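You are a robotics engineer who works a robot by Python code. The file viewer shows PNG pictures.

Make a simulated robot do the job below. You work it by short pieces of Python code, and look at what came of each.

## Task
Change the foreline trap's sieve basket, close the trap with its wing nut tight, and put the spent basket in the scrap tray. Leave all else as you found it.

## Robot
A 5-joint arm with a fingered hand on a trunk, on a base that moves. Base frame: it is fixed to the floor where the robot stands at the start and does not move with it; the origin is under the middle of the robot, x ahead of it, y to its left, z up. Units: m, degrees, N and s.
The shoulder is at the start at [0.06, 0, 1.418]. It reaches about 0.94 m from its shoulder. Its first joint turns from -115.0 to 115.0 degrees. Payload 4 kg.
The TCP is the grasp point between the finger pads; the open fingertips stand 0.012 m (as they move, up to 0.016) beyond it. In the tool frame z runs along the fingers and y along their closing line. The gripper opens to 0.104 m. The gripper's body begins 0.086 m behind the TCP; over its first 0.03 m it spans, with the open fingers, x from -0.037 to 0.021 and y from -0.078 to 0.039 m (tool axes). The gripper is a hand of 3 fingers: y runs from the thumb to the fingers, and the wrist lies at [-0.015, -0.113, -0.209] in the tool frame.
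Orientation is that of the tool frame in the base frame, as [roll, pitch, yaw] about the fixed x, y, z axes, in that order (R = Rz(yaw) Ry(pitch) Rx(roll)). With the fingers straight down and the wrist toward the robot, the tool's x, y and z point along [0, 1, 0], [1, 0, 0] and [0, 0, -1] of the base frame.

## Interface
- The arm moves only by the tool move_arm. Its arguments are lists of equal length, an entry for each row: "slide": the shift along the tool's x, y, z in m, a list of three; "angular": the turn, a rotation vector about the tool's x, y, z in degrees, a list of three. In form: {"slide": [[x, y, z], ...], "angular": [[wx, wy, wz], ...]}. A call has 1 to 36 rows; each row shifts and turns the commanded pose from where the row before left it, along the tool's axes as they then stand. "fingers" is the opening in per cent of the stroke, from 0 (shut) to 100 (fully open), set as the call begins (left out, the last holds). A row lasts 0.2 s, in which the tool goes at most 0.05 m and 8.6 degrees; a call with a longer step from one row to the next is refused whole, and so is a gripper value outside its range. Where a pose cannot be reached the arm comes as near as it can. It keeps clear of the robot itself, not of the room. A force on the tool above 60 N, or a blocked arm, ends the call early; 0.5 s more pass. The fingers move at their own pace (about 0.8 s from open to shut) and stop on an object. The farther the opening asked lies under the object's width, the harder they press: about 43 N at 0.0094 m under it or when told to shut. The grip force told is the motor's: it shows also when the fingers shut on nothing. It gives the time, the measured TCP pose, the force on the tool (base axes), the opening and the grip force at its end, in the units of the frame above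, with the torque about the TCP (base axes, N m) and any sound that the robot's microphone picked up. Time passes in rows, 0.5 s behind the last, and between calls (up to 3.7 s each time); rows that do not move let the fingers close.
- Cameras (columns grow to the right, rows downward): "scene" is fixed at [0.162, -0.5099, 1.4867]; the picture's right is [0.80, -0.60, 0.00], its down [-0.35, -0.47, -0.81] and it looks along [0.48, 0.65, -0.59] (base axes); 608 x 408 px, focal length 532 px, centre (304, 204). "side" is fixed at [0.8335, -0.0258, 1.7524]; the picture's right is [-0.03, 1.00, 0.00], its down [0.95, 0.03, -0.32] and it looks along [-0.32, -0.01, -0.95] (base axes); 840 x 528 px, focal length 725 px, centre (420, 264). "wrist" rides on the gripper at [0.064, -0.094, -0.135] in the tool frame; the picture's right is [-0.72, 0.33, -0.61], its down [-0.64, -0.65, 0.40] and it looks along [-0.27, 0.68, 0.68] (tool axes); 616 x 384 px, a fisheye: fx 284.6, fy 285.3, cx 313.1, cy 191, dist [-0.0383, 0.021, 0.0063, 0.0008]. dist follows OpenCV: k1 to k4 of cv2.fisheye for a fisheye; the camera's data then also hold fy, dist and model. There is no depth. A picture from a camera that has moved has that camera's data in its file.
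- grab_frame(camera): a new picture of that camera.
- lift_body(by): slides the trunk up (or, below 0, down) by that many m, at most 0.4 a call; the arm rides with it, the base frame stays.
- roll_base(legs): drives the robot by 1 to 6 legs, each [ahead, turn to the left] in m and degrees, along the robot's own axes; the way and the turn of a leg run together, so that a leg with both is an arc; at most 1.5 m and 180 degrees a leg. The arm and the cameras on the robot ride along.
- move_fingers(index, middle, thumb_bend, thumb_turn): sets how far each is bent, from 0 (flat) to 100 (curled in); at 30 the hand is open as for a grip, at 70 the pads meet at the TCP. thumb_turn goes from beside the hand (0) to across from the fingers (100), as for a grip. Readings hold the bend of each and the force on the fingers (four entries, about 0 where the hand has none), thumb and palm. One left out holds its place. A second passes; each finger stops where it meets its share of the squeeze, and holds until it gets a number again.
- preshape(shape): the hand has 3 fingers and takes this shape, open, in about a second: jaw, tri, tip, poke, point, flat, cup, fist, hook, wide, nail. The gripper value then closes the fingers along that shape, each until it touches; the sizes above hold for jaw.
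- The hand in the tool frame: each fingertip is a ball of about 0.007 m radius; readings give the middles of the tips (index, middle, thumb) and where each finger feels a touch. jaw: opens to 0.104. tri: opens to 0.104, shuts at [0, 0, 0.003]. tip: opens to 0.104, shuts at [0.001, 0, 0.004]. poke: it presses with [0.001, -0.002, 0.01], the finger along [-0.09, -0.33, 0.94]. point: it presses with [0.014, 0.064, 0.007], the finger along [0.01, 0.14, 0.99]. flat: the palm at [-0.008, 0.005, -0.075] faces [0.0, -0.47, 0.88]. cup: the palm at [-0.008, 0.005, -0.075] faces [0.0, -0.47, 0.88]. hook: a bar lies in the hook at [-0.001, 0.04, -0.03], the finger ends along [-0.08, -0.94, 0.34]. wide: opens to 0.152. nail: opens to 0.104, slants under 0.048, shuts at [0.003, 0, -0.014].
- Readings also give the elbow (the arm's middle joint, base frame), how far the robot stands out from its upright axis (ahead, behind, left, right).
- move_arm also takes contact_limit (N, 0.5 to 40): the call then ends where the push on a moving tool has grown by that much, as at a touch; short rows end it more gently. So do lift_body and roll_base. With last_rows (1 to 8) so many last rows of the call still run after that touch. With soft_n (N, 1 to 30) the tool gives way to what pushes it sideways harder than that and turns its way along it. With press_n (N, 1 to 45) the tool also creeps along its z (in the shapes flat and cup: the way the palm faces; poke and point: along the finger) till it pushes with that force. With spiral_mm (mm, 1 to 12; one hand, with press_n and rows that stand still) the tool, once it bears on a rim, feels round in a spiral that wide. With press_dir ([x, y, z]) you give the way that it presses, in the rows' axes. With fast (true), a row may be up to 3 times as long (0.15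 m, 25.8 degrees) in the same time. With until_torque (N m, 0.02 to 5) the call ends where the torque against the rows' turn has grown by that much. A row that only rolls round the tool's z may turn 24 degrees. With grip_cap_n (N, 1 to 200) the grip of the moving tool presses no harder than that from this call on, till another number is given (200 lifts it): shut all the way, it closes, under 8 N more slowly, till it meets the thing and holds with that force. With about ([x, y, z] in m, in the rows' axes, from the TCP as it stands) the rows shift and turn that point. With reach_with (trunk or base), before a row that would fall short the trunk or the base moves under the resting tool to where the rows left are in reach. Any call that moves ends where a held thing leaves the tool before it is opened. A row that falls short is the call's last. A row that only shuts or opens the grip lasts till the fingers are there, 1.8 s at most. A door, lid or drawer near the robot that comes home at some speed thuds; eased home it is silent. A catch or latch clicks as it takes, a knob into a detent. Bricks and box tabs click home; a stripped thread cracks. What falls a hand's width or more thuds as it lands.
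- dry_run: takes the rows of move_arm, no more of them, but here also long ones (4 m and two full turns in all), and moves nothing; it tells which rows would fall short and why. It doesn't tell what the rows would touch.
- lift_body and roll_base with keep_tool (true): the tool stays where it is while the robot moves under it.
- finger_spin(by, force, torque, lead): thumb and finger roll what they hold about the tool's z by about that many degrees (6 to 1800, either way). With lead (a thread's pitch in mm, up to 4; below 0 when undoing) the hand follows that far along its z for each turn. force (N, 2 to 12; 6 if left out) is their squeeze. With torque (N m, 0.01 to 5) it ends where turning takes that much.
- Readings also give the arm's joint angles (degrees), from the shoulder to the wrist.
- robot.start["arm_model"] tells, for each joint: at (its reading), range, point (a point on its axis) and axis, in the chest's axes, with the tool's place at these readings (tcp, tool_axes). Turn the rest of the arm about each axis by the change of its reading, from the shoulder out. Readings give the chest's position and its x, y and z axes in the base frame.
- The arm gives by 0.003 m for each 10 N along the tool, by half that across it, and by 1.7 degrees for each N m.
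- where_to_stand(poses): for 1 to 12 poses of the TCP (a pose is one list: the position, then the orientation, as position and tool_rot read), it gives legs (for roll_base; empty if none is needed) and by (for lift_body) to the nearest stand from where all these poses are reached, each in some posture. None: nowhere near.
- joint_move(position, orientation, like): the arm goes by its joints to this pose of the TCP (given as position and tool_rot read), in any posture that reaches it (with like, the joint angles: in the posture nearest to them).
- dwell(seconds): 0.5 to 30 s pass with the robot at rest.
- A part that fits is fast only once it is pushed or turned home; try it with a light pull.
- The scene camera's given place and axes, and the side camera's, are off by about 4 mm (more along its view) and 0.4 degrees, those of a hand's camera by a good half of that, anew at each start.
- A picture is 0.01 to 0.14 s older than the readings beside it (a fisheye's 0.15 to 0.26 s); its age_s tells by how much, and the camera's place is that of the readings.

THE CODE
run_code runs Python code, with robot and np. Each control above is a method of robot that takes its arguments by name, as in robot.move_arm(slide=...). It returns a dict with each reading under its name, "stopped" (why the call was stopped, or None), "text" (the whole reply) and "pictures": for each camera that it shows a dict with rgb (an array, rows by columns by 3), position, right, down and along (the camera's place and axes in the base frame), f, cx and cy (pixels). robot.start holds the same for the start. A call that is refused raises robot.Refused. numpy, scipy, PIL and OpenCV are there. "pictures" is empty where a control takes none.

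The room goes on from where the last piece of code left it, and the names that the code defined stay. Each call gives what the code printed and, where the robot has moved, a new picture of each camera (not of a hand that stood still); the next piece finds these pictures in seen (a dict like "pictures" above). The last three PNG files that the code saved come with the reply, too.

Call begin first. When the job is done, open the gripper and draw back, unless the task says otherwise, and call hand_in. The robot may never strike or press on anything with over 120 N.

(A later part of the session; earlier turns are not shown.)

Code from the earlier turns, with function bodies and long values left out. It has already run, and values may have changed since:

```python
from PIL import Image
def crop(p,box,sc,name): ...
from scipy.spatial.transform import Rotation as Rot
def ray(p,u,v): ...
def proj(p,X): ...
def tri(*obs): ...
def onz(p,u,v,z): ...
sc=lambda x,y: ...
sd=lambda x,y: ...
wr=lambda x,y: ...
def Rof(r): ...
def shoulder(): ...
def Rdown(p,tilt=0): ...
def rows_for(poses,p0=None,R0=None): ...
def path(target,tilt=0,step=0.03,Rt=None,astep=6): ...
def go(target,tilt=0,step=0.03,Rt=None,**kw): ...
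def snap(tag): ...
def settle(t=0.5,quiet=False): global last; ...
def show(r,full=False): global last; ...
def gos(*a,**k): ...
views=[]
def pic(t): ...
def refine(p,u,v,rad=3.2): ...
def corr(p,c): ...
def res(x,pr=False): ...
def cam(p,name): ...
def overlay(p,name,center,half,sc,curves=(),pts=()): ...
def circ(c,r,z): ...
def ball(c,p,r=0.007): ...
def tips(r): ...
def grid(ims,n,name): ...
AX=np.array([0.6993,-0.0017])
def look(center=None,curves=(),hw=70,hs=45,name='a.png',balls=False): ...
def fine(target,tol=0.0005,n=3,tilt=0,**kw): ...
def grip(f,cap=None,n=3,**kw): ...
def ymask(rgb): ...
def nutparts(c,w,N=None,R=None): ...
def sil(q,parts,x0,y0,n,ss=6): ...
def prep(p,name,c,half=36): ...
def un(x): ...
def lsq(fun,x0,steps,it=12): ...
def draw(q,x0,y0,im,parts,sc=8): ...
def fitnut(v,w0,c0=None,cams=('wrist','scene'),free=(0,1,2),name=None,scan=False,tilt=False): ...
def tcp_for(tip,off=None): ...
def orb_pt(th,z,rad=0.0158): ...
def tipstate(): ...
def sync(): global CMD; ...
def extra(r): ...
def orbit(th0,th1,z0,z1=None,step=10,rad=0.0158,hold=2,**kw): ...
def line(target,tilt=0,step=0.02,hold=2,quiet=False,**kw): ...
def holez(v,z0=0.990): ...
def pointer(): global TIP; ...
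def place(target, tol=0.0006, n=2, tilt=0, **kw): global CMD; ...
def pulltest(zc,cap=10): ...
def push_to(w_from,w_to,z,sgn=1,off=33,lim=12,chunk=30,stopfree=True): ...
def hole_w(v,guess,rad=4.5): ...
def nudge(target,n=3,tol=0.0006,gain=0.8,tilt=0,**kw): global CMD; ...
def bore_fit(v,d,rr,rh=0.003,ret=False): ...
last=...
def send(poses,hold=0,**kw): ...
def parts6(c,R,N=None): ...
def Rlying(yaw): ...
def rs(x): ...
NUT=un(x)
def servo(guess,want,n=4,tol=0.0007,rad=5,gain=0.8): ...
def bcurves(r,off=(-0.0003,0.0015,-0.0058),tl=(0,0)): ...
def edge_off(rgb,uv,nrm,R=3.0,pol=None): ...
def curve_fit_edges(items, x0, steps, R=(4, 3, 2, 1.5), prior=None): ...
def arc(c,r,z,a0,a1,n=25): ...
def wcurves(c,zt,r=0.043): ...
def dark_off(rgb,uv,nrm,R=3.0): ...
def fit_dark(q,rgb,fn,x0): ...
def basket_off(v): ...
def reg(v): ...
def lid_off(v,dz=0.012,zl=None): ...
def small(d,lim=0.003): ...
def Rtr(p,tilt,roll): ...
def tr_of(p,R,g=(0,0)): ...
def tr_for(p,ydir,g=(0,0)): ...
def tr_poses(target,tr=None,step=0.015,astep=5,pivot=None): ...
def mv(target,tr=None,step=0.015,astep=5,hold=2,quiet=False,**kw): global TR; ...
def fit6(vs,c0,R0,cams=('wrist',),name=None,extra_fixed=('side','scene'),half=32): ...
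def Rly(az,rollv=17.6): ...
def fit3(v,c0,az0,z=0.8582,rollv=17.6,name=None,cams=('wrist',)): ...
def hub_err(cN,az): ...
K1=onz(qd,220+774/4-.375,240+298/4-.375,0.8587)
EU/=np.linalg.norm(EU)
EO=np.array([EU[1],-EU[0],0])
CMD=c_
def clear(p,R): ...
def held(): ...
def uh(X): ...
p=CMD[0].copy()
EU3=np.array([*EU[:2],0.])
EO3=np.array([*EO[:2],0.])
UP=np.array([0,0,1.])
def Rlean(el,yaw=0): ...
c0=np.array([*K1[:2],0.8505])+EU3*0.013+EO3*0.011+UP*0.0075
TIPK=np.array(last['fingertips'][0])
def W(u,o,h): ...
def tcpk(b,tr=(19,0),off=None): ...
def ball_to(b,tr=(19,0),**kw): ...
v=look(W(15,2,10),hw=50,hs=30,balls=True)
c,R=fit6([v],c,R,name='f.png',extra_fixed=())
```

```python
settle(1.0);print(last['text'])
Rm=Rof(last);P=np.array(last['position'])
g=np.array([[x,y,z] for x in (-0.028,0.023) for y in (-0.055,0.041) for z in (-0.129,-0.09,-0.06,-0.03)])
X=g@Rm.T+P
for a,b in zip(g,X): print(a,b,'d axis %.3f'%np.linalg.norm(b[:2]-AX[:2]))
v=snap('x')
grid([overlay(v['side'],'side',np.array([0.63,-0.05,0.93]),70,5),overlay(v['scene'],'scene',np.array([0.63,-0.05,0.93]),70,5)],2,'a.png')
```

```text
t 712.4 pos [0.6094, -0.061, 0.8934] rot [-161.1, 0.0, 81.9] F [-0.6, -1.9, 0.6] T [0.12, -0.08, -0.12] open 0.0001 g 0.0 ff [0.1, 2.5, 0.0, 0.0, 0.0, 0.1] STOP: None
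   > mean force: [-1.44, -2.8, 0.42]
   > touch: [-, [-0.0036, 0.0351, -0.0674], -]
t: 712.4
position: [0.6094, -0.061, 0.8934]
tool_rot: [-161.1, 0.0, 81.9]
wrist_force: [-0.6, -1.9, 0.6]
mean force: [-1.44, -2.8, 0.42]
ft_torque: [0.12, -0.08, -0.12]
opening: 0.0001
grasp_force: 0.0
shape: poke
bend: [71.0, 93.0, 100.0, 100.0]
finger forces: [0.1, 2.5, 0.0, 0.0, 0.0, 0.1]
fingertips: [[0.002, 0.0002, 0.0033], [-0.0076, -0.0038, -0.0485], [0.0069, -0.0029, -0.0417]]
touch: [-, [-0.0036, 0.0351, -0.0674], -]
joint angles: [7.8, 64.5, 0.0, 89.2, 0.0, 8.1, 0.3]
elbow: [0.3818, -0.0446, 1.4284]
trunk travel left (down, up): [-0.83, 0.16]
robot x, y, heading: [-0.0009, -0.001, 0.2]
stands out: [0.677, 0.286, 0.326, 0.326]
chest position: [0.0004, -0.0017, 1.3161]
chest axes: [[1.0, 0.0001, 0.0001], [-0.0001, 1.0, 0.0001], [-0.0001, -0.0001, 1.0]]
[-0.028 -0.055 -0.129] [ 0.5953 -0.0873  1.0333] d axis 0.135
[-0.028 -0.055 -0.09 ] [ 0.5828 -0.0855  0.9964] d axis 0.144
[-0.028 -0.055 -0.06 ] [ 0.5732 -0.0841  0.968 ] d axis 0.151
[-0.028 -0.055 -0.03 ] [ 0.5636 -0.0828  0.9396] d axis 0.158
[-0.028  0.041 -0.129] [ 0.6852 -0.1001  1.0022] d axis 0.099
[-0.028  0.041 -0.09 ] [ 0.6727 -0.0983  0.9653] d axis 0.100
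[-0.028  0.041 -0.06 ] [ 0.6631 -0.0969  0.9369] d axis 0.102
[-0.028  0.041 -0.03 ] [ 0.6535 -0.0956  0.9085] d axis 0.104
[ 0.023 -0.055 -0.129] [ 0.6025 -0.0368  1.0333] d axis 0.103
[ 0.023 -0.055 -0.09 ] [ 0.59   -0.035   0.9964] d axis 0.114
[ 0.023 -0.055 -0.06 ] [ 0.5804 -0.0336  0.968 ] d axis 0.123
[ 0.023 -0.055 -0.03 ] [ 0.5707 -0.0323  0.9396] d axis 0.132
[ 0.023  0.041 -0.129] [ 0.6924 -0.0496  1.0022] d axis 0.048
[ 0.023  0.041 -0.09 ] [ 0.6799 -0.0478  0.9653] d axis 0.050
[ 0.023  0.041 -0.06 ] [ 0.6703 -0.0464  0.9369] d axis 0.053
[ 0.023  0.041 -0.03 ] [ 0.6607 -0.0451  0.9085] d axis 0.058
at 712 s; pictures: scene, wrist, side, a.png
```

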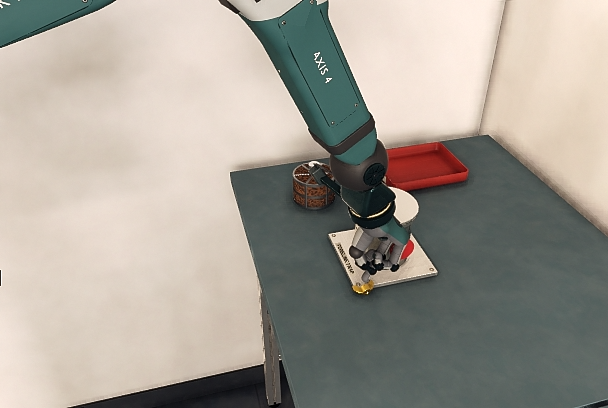

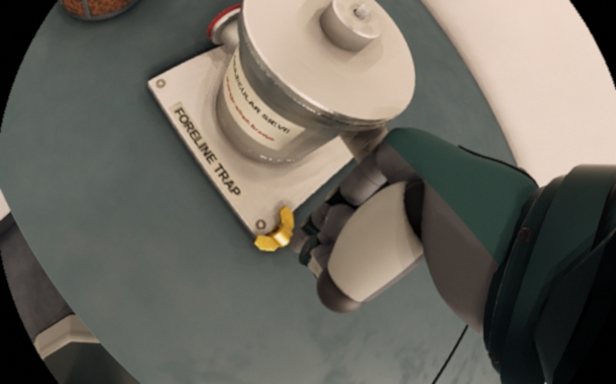

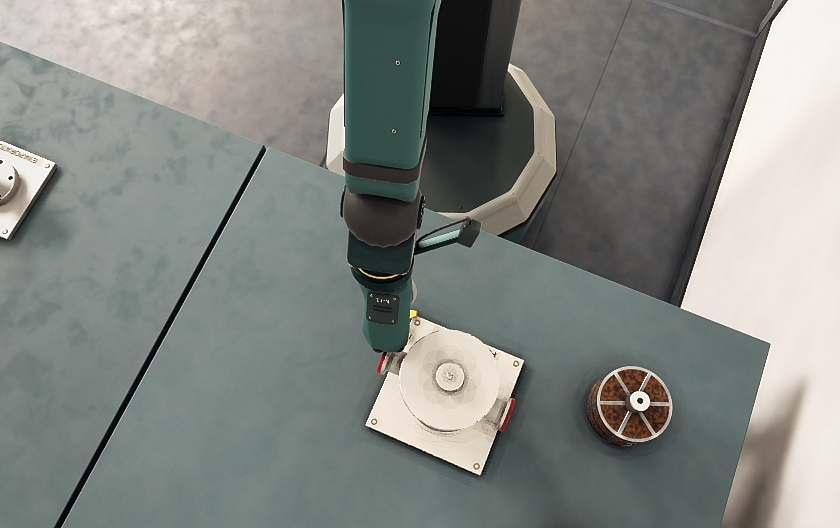

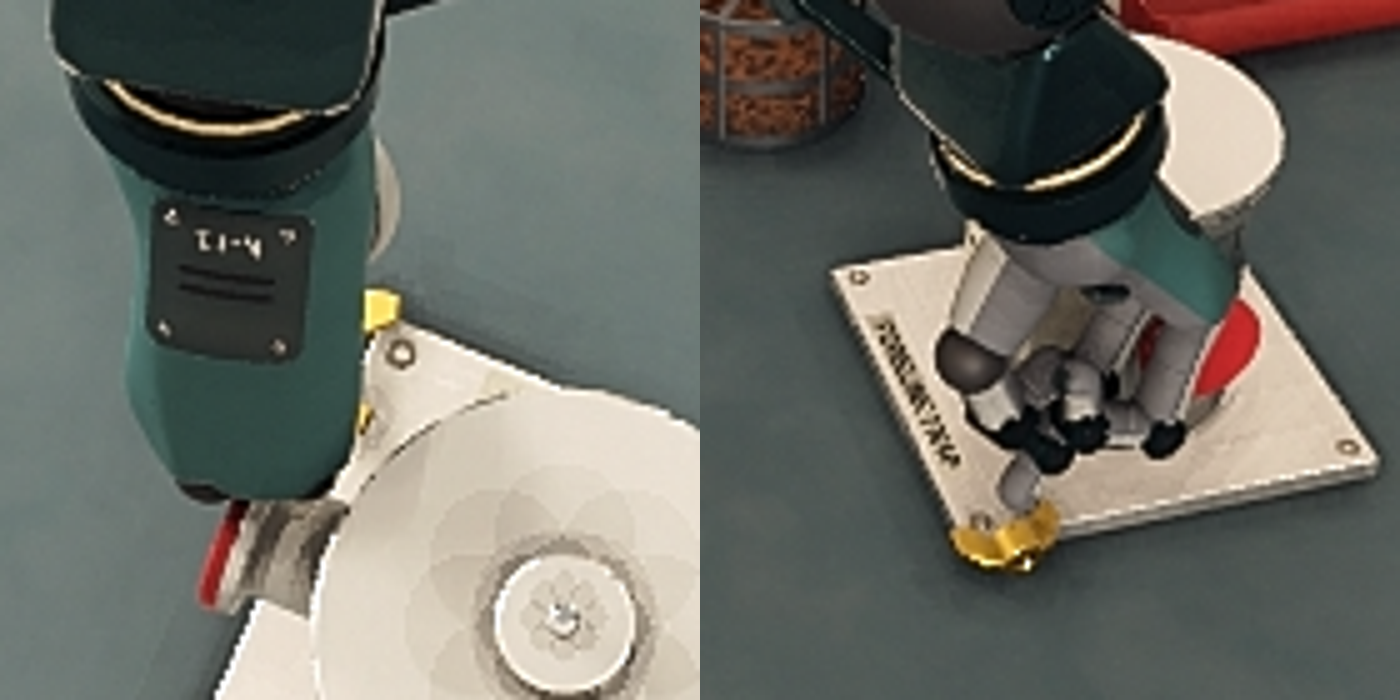

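```python
sync();TR=tr_of(*CMD,g=(19,0))
mv(CMD[0]+[-0.012,-0.012,0.002],step=0.008)
mv([0.57,-0.11,0.90])
mv([0.57,-0.11,0.90],tr=(-19,0))
TIPK=np.array(last['fingertips'][0]);print(last['fingertips'])
TK=(-19,0)
def clear(p,tr,box=((-0.028,0.023),(-0.055,0.041),(-0.129,-0.09,-0.06,-0.03))):
    Rm=Rtr(p,*tr);g=np.array([[x,y,z] for x in np.linspace(*box[0],4) for y in np.linspace(*box[1],4) for z in box[2]]);X=g@Rm.T+p
    d=np.linalg.norm(X[:,:2]-AX[:2],axis=1);m=X[:,2]<0.975
    return 'min d axis %.3f'%d[m].min(),'max u %.1f'%max(uh(x)[0] for x in X[m]),'min z %.3f'%X[:,2].min()
print(clear(tcpk(W(14,-8,15),TK),TK))
ball_to(W(14,5,40),TK,contact_limit=4)
ball_to(W(14,-8,32),TK,contact_limit=4)
v=look(W(15,2,10),hw=50,hs=30,balls=True)
```

```text
t 713.5 pos [0.5988, -0.0714, 0.8949] rot [-160.7, 0.1, 81.1] F [-0.3, -0.2, 0.2] T [0.0, -0.01, -0.01] open 0.0001 g 0.2 ff [0.0, 0.0, 0.0, 0.0, 0.0, 0.0] STOP: None
   > mean force: [-0.2, 0.11, -0.31]
t 714.8 pos [0.5704, -0.1101, 0.9011] rot [-160.9, -0.1, 76.4] F [0.1, 0.1, 0.4] T [0.01, 0.03, -0.03] open 0.0001 g 0.1 ff [0.1, 0.0, 0.0, 0.1, 0.0, 0.0] STOP: None
   > mean force: [0.01, -0.06, 0.22]
t 716.9 pos [0.5724, -0.1095, 0.9005] rot [161.2, 0.3, 76.6] F [0.1, 0.7, 0.7] T [-0.01, 0.01, 0.0] open 0.0001 g 0.0 ff [0.0, 0.0, 0.0, 0.0, 0.1, 0.0] STOP: None
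   > mean force: [0.17, -0.34, 0.0]
[[0.002, 0.0002, 0.0033], [-0.0093, -0.0039, -0.0464], [0.0069, -0.0029, -0.0417]]
('min d axis 0.056', 'max u 48.5', 'min z 0.879')
ball [15.1  3.5 39.5] cmd [14.  5. 40.] F [0.4, 0.29, 0.21] ff 0.0 None
ball [15.7 -8.6 30.2] cmd [14. -8. 32.] F [0.11, -0.45, 0.34] ff 0.0 None
at 721 s; pictures: scene, wrist, side, a.png
```

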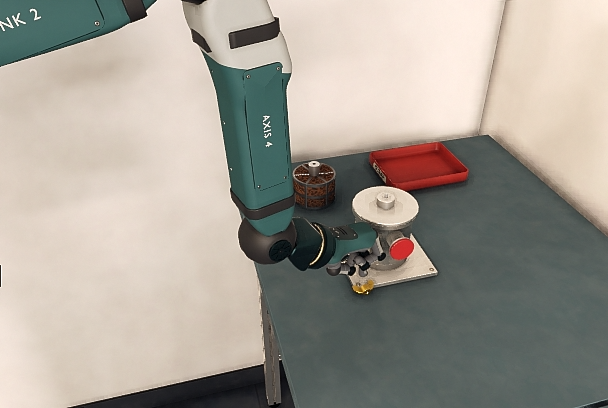

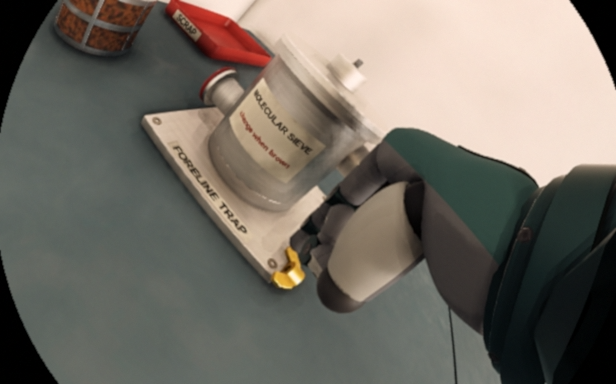

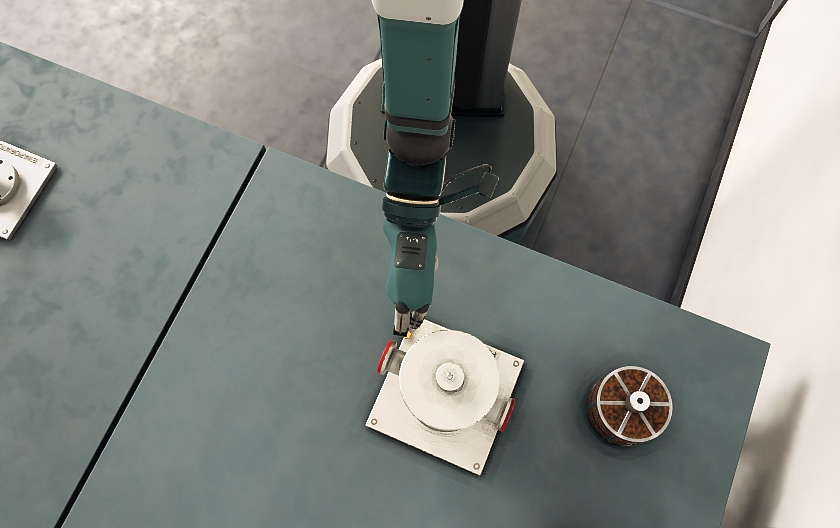

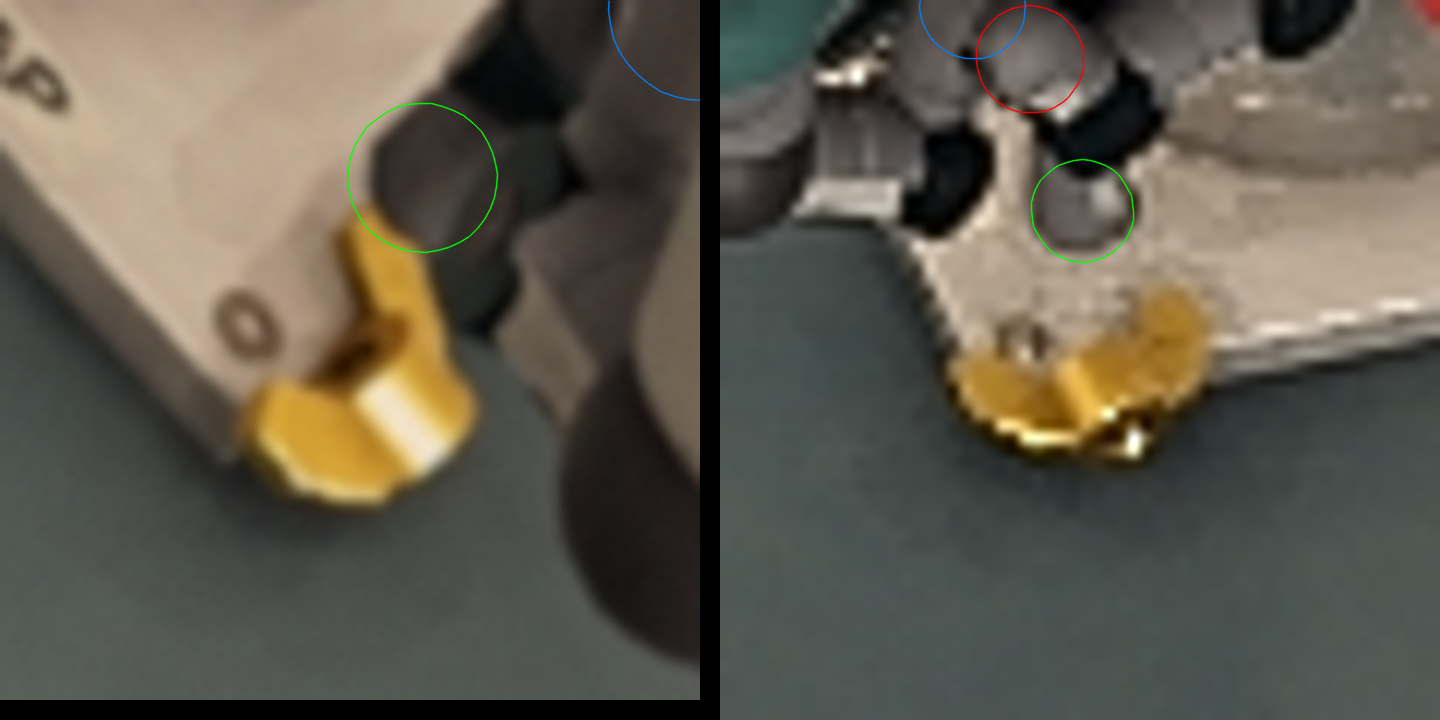

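```python
vs=[x for x in views if x['tag']=='l'][-3:]
c,R=fit6(vs,W(16,13,8.5),Rlean(6,7),name='f.png',extra_fixed=('scene',))
print(uh(c),uh(c+R[:,2]*0.01125),'el',np.degrees(np.arcsin(R[2,2])))
ball_to(W(12.5,-7,19),TK,contact_limit=3,step=0.004)
ball_to(W(12.5,-7,13),TK,contact_limit=1.8,step=0.001)
settle(0.6)
print(uh(tips(last)[0]),last['fingertips'])
v=look(W(15,2,10),hw=50,hs=30,balls=True)
```

```text
base [ 0.6133 -0.0632  0.8582] span [ 0.9702 -0.2367  0.0514] axis [0.2327 0.9698 0.0731] az(-axis) -103.5 cost 358
[17.5 13.5  7.7] [16.1  2.4  8.5] el 4.194282922329436
ball [13.2 -9.  18.1] cmd [12.5 -7.  19. ] F [-0.14, 0.36, -0.18] ff 0.1 None
   !! ["stopped in row 9: the force on the tool changed by as much as was asked; the commanded pose now lies on the row's line, as far along as the tool got"]
ball [13.  -9.  14.3] cmd [12.5 -7.  13. ] F [0.04, -0.15, 1.63] ff 0.8 stopped in row 9: the force on the tool changed by as much as was asked; the commanded pose now lies on the row's line, as far along as the tool got
t 725.7 pos [0.6144, -0.0432, 0.8674] rot [161.3, 0.1, 84.1] F [0.1, 0.3, 0.2] T [0.03, 0.04, -0.03] open 0.0001 g 0.2 ff [0.6, 0.1, 0.0, 0.0, 0.0, 0.0] STOP: None
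   > mean force: [-0.15, 0.16, 1.0]
   > touch: [[0.0034, 0.0025, 0.0098], -, -]
[13.  -9.  14.3] [[0.0029, 0.0015, 0.0033], [-0.0093, -0.0039, -0.0464], [0.0069, -0.0029, -0.0417]]
at 726 s; pictures: scene, wrist, side, f.png, a.png
```

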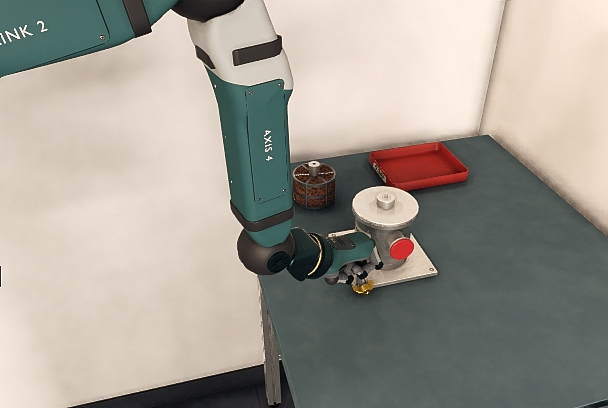

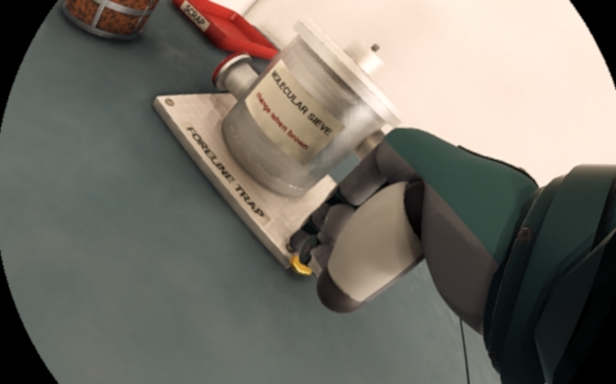

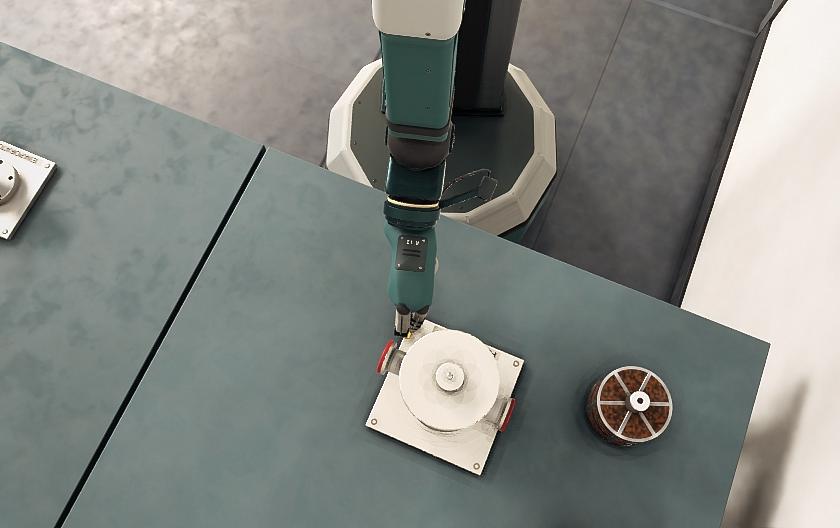

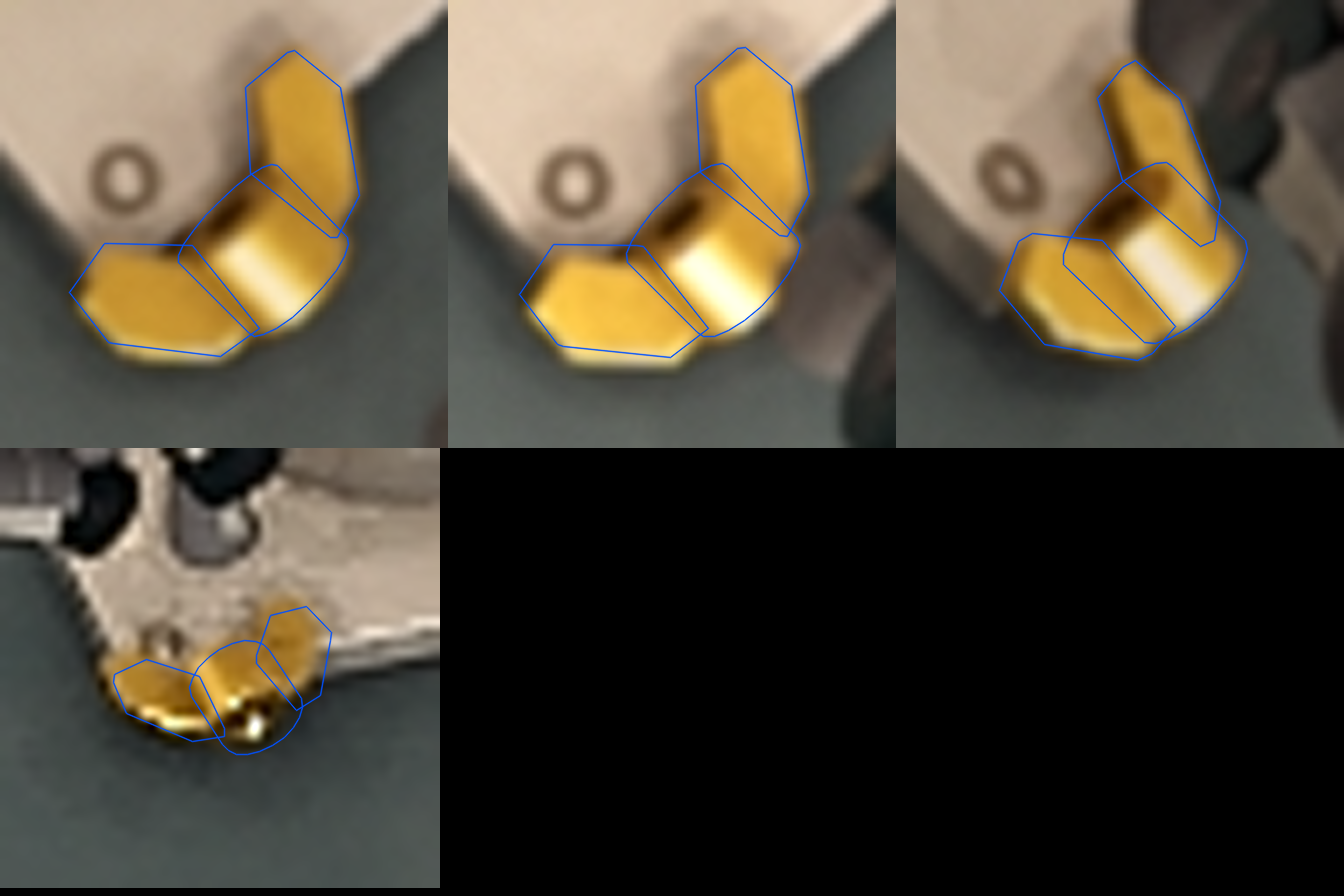

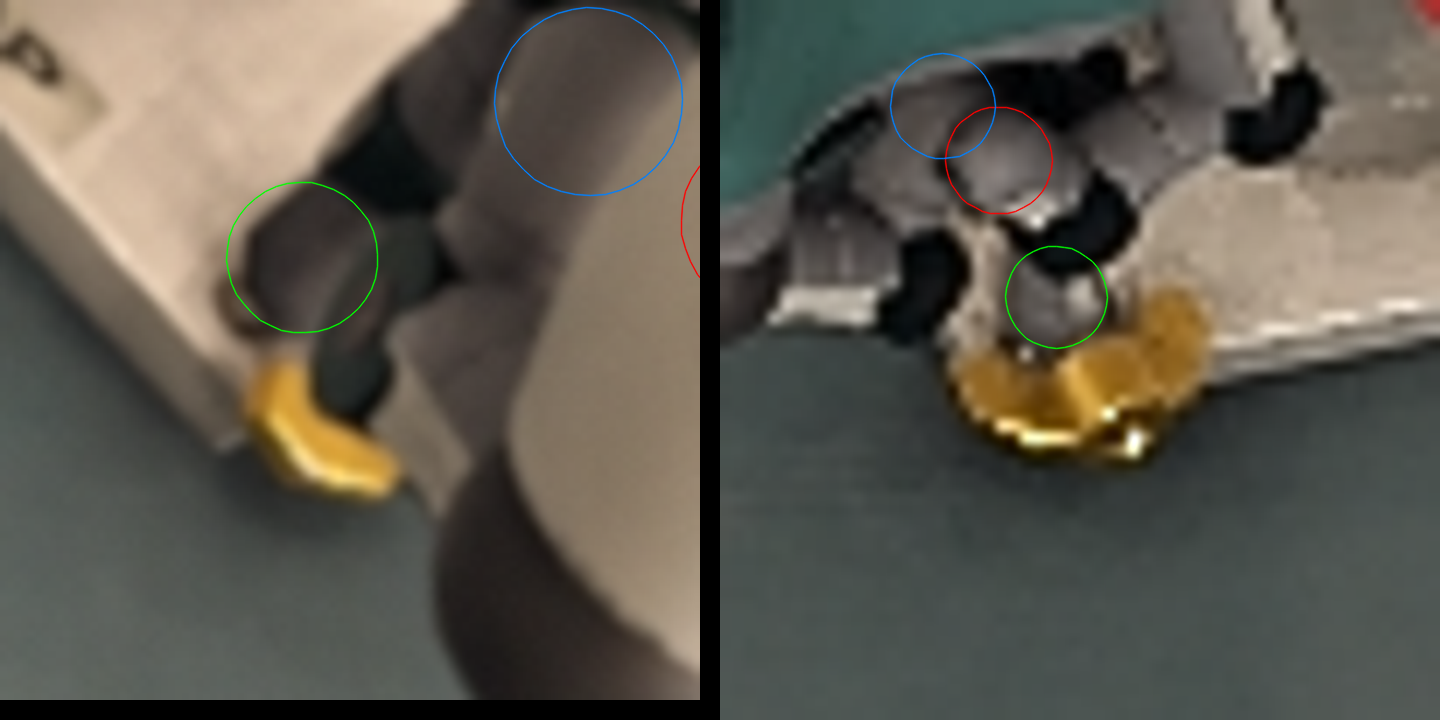

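```python
frames=[]
def bstep(b,tr=None,n=2,tol=0.6,gain=0.8,lim=3,step=0.0015):
    # go to ball position b by shifting the command by what is missing (no re-sync)
    tr=TK if tr is None else tr
    for i in range(n):
        e=b-tips(last)[0]
        if i and np.abs(e).max()*1000<tol: break
        assert np.linalg.norm(e)<0.02
        r=mv(CMD[0]+e*(1 if i==0 else gain),tr=tr,step=step,hold=3,quiet=True,contact_limit=lim)
        if r['stopped']: break
    print('ball',uh(tips(last)[0]),'want',uh(b),'F',last.get('mean force'),'ff',last['finger forces'][0],last['stopped'] and 'STOP')
def fr(center,hw=45,hs=22):
    v=snap('f');frames.append(overlay(v['scene'],'scene',center,hs,8));frames.append(overlay(v['wrist'],'wrist',center,44,4));return v
for u,o,h in [(13.7,-7,15.2),(14,-4.5,15.6),(14.3,-2,16.8)]:
    bstep(W(u,o,h));fr(W(15,8,10))
grid(frames[0::2]+frames[1::2],3,'a.png')
```

```text
ball [14.5 -5.5 15.2] want [13.7 -7.  15.2] F [0.28, 0.05, 0.42] ff 0.2 None
ball [15.7 -5.5 15.9] want [14.  -4.5 15.6] F [0.51, 0.22, -0.1] ff 0.0 None
ball [12.8 -1.3 16.7] want [14.3 -2.  16.8] F [0.21, 0.09, 0.0] ff 0.2 None
at 732 s; pictures: scene, wrist, side, a.png
```

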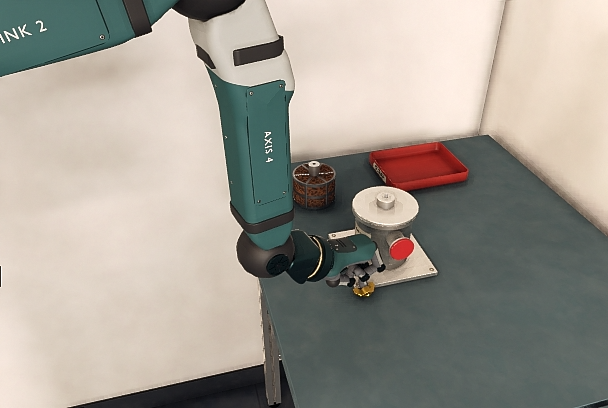

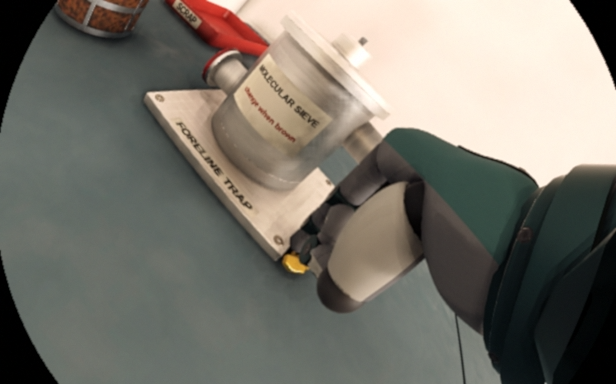

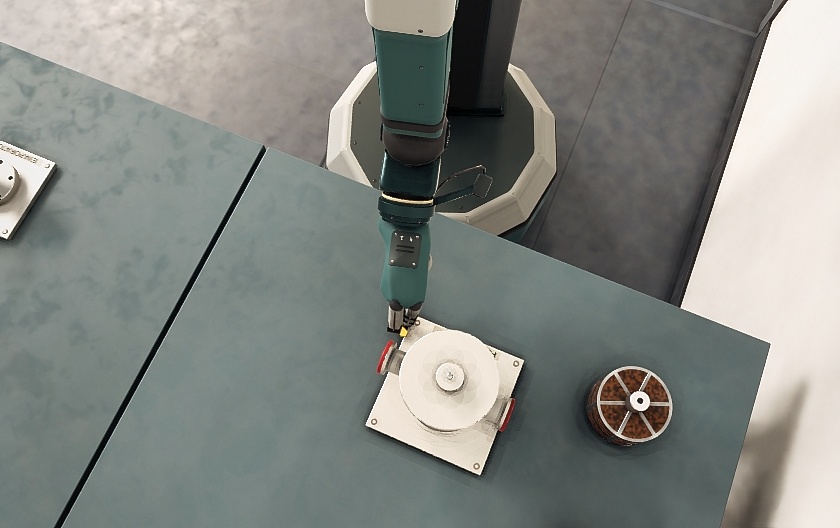

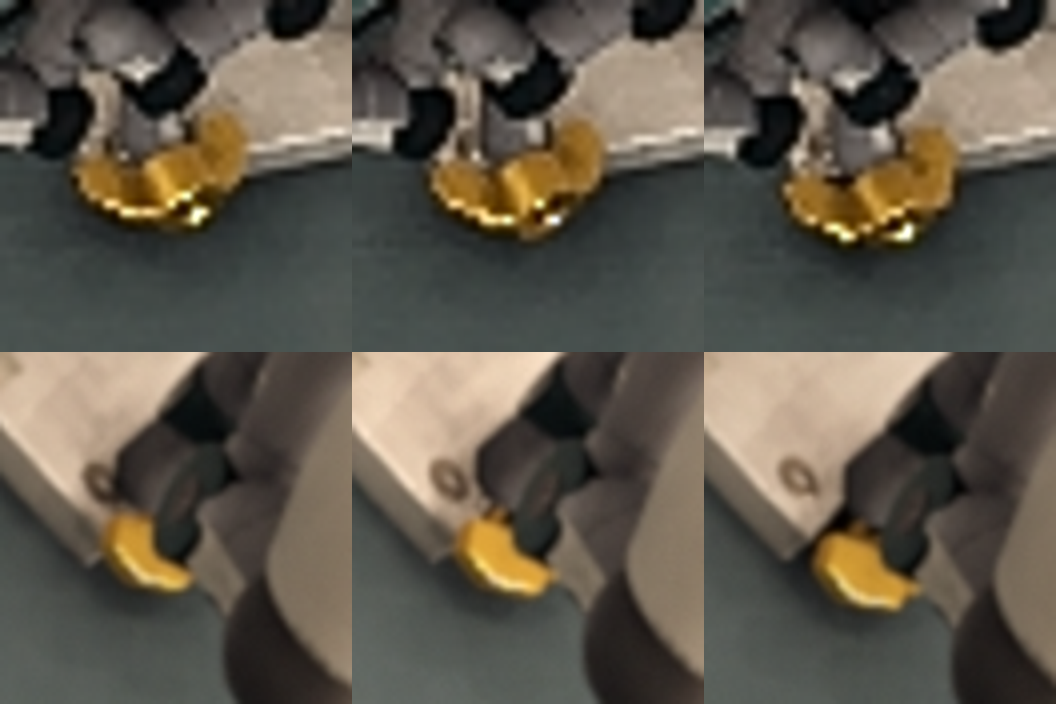

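```python
def sim2d(mode,mu,com=7.0,k=5.5,wing=1.5,el0=0,off=0,vb=10.,T=1.2,muf=1.0,H=8.2,traj=None,dt=2e-5,damp=1.0):
    # vectorised over parameter arrays. units mm, s. x outward, plate is x<0,z<H. nut frame: a along bore (base 0), b across
    mu,com,k,wing,el0,off,vb,damp=np.broadcast_arrays(*[np.atleast_1d(np.array(q,float)) for q in (mu,com,k,wing,el0,off,vb,damp)]);N=len(mu)
    g=9810.;K=2*np.pi*120;K=K*K;C=2*np.sqrt(K)*0.5*damp
    th=np.radians(el0).copy()
    def ax(th): return np.stack([-np.cos(th),np.sin(th)],1),np.stack([np.sin(th),np.cos(th)],1)
    A,B=ax(th)
    if mode=='push':
        p=np.stack([np.full(N,-1.0),np.full(N,H+7.5)],1);ball=p+A*(11.25-com+7.05)[:,None];ball[:,1]=H+7.5+off;vball=np.stack([vb,0*vb],1)
    else:
        # ball on bench; hub side 'off' mm from the edge
        ball=np.stack([np.zeros(N),np.full(N,7.5)],1);base=ball+A*7.0;low=base-B*7.5
        s=np.maximum((H-low[:,1])/np.sin(th),0);xe=low[:,0]+A[:,0]*s
        ball[:,0]=np.maximum(-xe,7.0)+off;p=ball+A*(7.0+com)[:,None];vball=np.stack([vb,0*vb],1)
    v=np.zeros((N,2));w=np.zeros(N)
    verts=[(0,-7.5),(0,7.5),(11.25,-7.5),(11.25,7.5),(18.5,'-'),(18.5,'+')]
    def add(F,M,pt,n,pen,vo,m):
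        r=pt-p;vp=v+w[:,None]*np.stack([r[:,1],-r[:,0]],1)-vo
        vn=(vp*n).sum(1);t=np.stack([n[:,1],-n[:,0]],1);vt=(vp*t).sum(1)
        fn=np.where(pen>0,np.maximum(K*pen-C*vn,0),0)*0.5;ft=-np.clip(vt*8000,-m*fn,m*fn)
        f=n*fn[:,None]+t*ft[:,None];F+=f;M+=r[:,1]*f[:,0]-r[:,0]*f[:,1]
    up=np.tile([0,1.],(N,1));rt=np.tile([1.,0],(N,1));z2=np.zeros((N,2));E=np.tile([0,H],(N,1))
    for i in range(int(T/dt)):
        t=i*dt;A,B=ax(th);F=np.tile([0,-g],(N,1));M=np.zeros(N)
        for a,b in verts:
            bb=np.full(N,b,float) if not isinstance(b,str) else wing*(1 if b=='+' else -1)
            pt=p+A*(a-com)[:,None]+B*bb[:,None]
            add(F,M,pt,up,-pt[:,1],z2,mu)
            d1=H-pt[:,1];d2=-pt[:,0];add(F,M,pt,np.where((d1<d2)[:,None],up,rt),np.minimum(d1,d2),z2,mu)
        for (a0,a1,hb) in ((0,11.25,np.full(N,7.5)),(11.25,18.5,wing)):
            ea=((E-p)*A).sum(1)+com;eb=((E-p)*B).sum(1)
            D=np.stack([ea-a0+(100 if a0 else 0),a1-ea,eb+hb,hb-eb],1);j=D.argmin(1);pen=np.where(ea>a0,D.min(1),-1)
            n=np.stack([A,-A,B,-B],1)[np.arange(N),j];add(F,M,E,n,pen,z2,mu)
        mvb=(t<0.9)&((mode!='push')|(ball[:,0]<-6));vbb=vball*np.reshape(mvb,(-1,1));ball=ball+vbb*dt
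        ba=((ball-p)*A).sum(1)+com;bb=((ball-p)*B).sum(1);pt=p+A*(np.clip(ba,0,11.25)-com)[:,None]+B*np.clip(bb,-7.5,7.5)[:,None]
        d=pt-ball;L=np.linalg.norm(d,axis=1);add(F,M,pt,d/np.maximum(L,1e-6)[:,None],7-L,vbb,muf)
        v=v+F*dt;w=w+M/k**2*dt;p=p+v*dt;th=th+w*dt
    return np.degrees(th),p
import itertools,time
t0=time.time()
G=np.array(list(itertools.product([0.2,0.3,0.45,0.7],[6.0,7.0,8.5],[1.5,7.2],[10,25])))
th,p=sim2d('push',G[:,0],com=G[:,1],wing=G[:,2],vb=G[:,3],T=0.8,dt=5e-5)
print(time.time()-t0)
for gq,a,b in zip(G,th,p): print(gq,round(a),b.round(1))
```

```text
42.622291803359985
[ 0.2  6.   1.5 10. ] 90 [16.9  6. ]
[ 0.2  6.   1.5 25. ] 90 [16.4  6. ]
[ 0.2  6.   7.2 10. ] 90 [16.9  6. ]
[ 0.2  6.   7.2 25. ] 90 [16.4  6. ]
[ 0.2  7.   1.5 10. ] 90 [18.7  7. ]
[ 0.2  7.   1.5 25. ] 90 [18.4  7. ]
[ 0.2  7.   7.2 10. ] 90 [18.7  7. ]
[ 0.2  7.   7.2 25. ] 90 [18.4  7. ]
[ 0.2  8.5  1.5 10. ] 90 [20.   8.5]
[ 0.2  8.5  1.5 25. ] 90 [20.2  8.5]
[ 0.2  8.5  7.2 10. ] 90 [20.   8.5]
[ 0.2  8.5  7.2 25. ] 90 [20.2  8.5]
[ 0.3  6.   1.5 10. ] 90 [13.3  6. ]
[ 0.3  6.   1.5 25. ] 90 [13.3  6. ]
[ 0.3  6.   7.2 10. ] 90 [13.3  6. ]
[ 0.3  6.   7.2 25. ] 90 [13.3  6. ]
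[ 0.3  7.   1.5 10. ] 90 [14.9  7. ]
[ 0.3  7.   1.5 25. ] 90 [14.8  7. ]
[ 0.3  7.   7.2 10. ] 90 [14.9  7. ]
[ 0.3  7.   7.2 25. ] 90 [14.8  7. ]
[ 0.3  8.5  1.5 10. ] 90 [16.6  8.5]
[ 0.3  8.5  1.5 25. ] 90 [16.7  8.5]
[ 0.3  8.5  7.2 10. ] 90 [16.6  8.5]
[ 0.3  8.5  7.2 25. ] 90 [16.7  8.5]
[ 0.45  6.    1.5  10.  ] 90 [10.9  6. ]
[ 0.45  6.    1.5  25.  ] 90 [12.2  6. ]
[ 0.45  6.    7.2  10.  ] 90 [10.9  6. ]
[ 0.45  6.    7.2  25.  ] 90 [12.2  6. ]
[ 0.45  7.    1.5  10.  ] 90 [11.8  7. ]
[ 0.45  7.    1.5  25.  ] 90 [14.2  7. ]
[ 0.45  7.    7.2  10.  ] 90 [11.8  7. ]
[ 0.45  7.    7.2  25.  ] 90 [14.2  7. ]
[ 0.45  8.5   1.5  10.  ] 90 [14.2  8.5]
[ 0.45  8.5   1.5  25.  ] 90 [14.3  8.5]
[ 0.45  8.5   7.2  10.  ] 90 [14.2  8.5]
[ 0.45  8.5   7.2  25.  ] 90 [14.3  8.5]
[ 0.7  6.   1.5 10. ] 90 [9.2 6. ]
[ 0.7  6.   1.5 25. ] 90 [9.9 6. ]
[ 0.7  6.   7.2 10. ] 90 [9.2 6. ]
[ 0.7  6.   7.2 25. ] 90 [9.9 6. ]
[ 0.7  7.   1.5 10. ] 90 [9. 7.]
[ 0.7  7.   1.5 25. ] 90 [9.4 7. ]
[ 0.7  7.   7.2 10. ] 90 [9. 7.]
[ 0.7  7.   7.2 25. ] 90 [9.4 7. ]
[ 0.7  8.5  1.5 10. ] 90 [10.   8.5]
[ 0.7  8.5  1.5 25. ] 90 [10.   8.5]
[ 0.7  8.5  7.2 10. ] 90 [10.   8.5]
[ 0.7  8.5  7.2 25. ] 90 [10.   8.5]
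at 732 s; pictures: none, as the robot has not moved
```

```python
frames=[]
def bgo(b,tr=None,lim=3,step=0.002):
    tr=TK if tr is None else tr
    p=tcpk(b,tr,np.array(last['fingertips'][0]))
    r=mv(p,tr=tr,step=step,hold=3,quiet=True,contact_limit=lim)
    print('ball',uh(tips(last)[0]),'want',uh(b),'F',last.get('mean force'),'ff',last['finger forces'][0],last['stopped'] and 'STOP');return r
for u,o,h in [(14.5,3,15.8),(15,9,14),(16,16,10.5)]:
    bgo(W(u,o,h));fr(W(15,o+10,10))
bgo(W(14,10,14));bgo(W(10,10,40),step=0.006)
mv(CMD[0]+[-0.01,-0.04,0.0],tr=(-5,0))
v=look(W(15,30,8),hw=50,hs=30)
grid(frames[0::2]+frames[1::2],3,'b.png')
```

```text
ball [13.1  2.3 16.2] want [14.5  3.  15.8] F [0.14, 0.2, 0.19] ff 0.0 None
ball [13.7  7.2 14.1] want [15.  9. 14.] F [-0.3, 0.8, -0.16] ff 0.1 None
ball [17.9 15.4  9.4] want [16.  16.  10.5] F [0.21, 0.32, -0.02] ff 0.0 None
ball [14.3  7.8 13.6] want [14. 10. 14.] F [-0.19, 0.22, 0.21] ff 0.0 None
ball [ 9.6  8.4 38.9] want [10. 10. 40.] F [-0.25, 0.13, 0.21] ff 0.0 None
t 741.3 pos [0.5959, -0.0989, 0.8929] rot [175.0, 0.0, 78.1] F [-0.2, -0.5, -0.8] T [-0.02, -0.02, -0.02] open 0.0001 g 0.1 ff [0.0, 0.0, 0.0, 0.1, 0.1, 0.0] STOP: None
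   > mean force: [0.3, -0.49, -0.88]
at 741 s; pictures: scene, wrist, side, a.png, b.png
```

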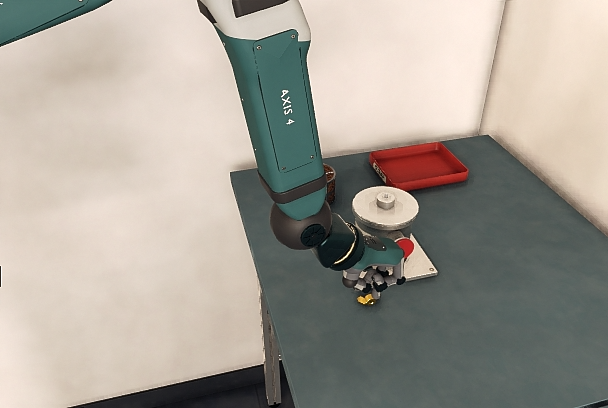

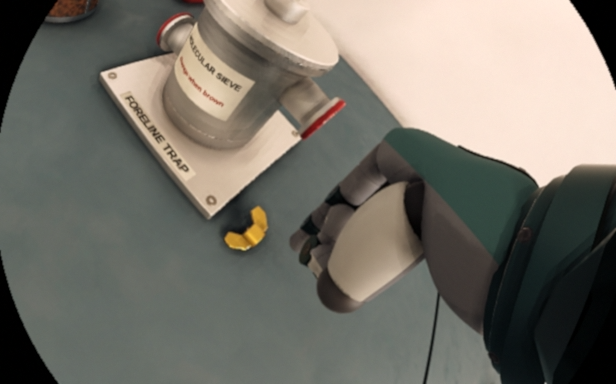

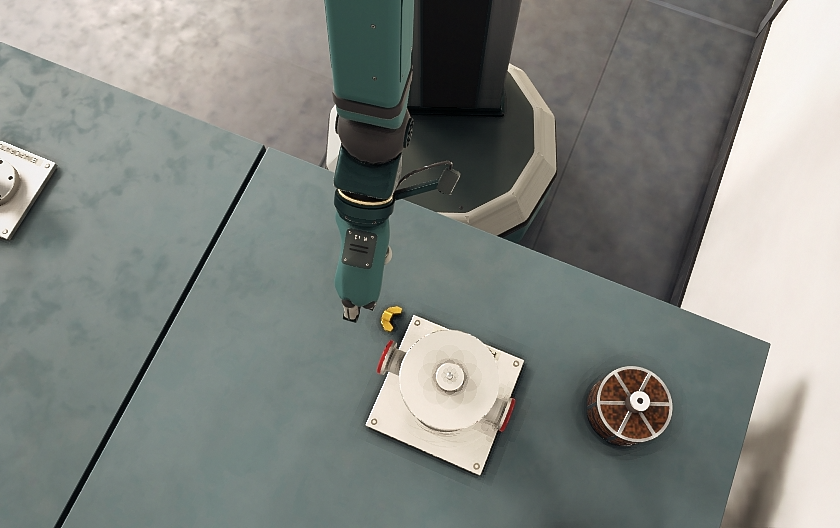

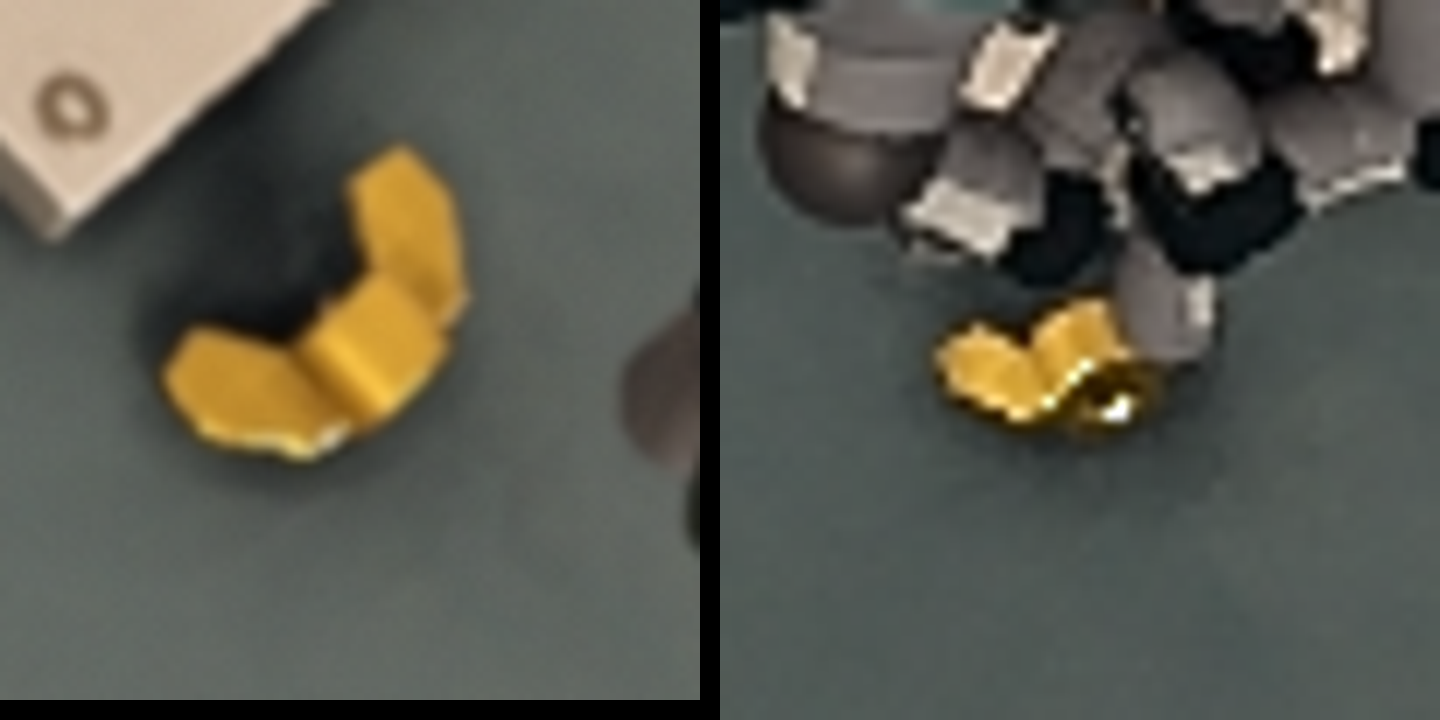

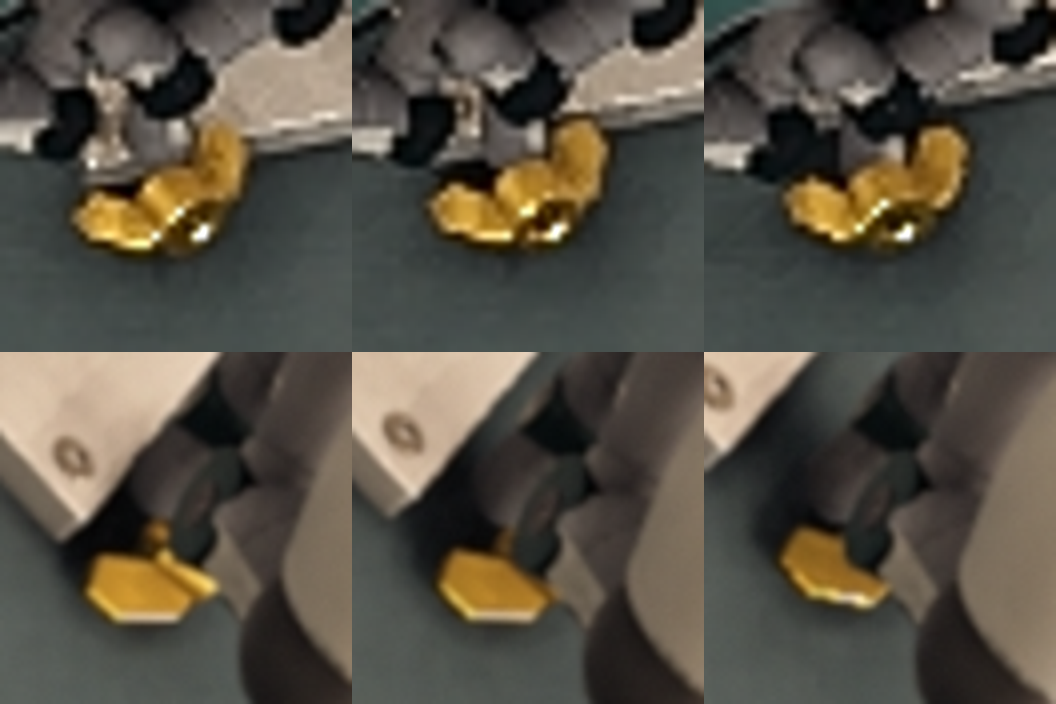

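```python
c,R=fit6([v],W(15,33,7.5),Rlean(0,3),name='f.png',extra_fixed=('side',))
print(uh(c),uh(c+R[:,2]*0.01125),'el',np.degrees(np.arcsin(R[2,2])),'roll',np.degrees(np.arcsin(R[2,0])))
```

```text
base [ 0.6036 -0.0829  0.8594] span [ 0.8807 -0.3669  0.2997] axis [0.3834 0.9236 0.0041] az(-axis) -112.5 cost 50
[15.4 35.4  8.9] [15.7 24.2  8.9] el 0.23693001484780332 roll 17.4394880602595
at 741 s; pictures: f.png
```

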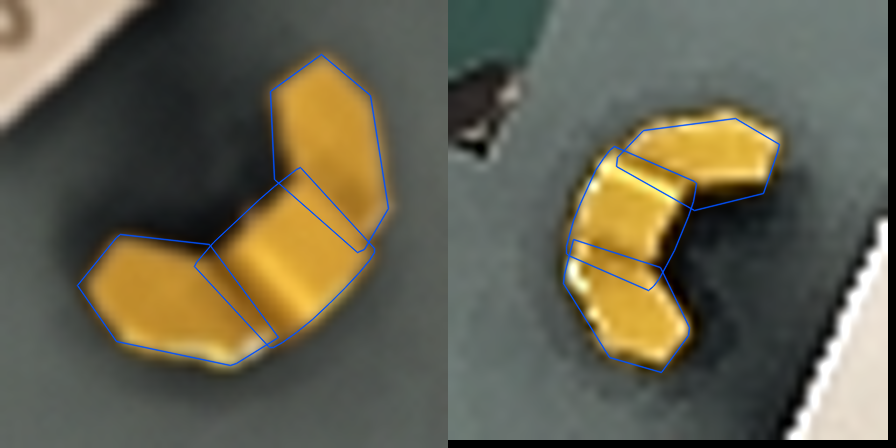

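```python
frames=[];TK=(-22,0)
bgo(W(26,12,40),step=0.008)
bgo(W(29,7.5,25),step=0.004)
bgo(W(29,7.5,13.5));fr(W(18,28,10))
cu,co,rad=11.5,30,26.5
for a in (-38,-20,0,20):
    if last['stopped']: break
    bgo(W(cu+rad*np.cos(np.radians(a)),co+rad*np.sin(np.radians(a)),12.0));fr(W(18,28,10))
grid(frames[0::2]+frames[1::2],len(frames)//2,'b.png')
Image.open('b.png').resize((1400,560)).save('b.png')
```

```text
ball [25.7 12.1 41.5] want [26. 12. 40.] F [-0.17, -0.11, 0.06] ff 0.1 None
ball [28.5  7.6 25.5] want [29.   7.5 25. ] F [0.08, -0.12, -0.02] ff 0.0 None
ball [29.6  5.6 13.5] want [29.   7.5 13.5] F [-0.26, -0.05, -0.08] ff 0.0 None
ball [32.  12.  13.8] want [32.4 13.7 12. ] F [0.14, 0.3, 0.23] ff 0.1 None
ball [36.8 18.6 10.9] want [36.4 20.9 12. ] F [0.57, 0.06, -0.13] ff 0.1 None
ball [38.1 29.1 11.9] want [38. 30. 12.] F [0.15, 0.12, -0.07] ff 0.0 None
ball [37.7 36.7 11.8] want [36.4 39.1 12. ] F [-0.05, 0.28, 0.1] ff 0.1 None
at 754 s; pictures: scene, wrist, side, b.png
```

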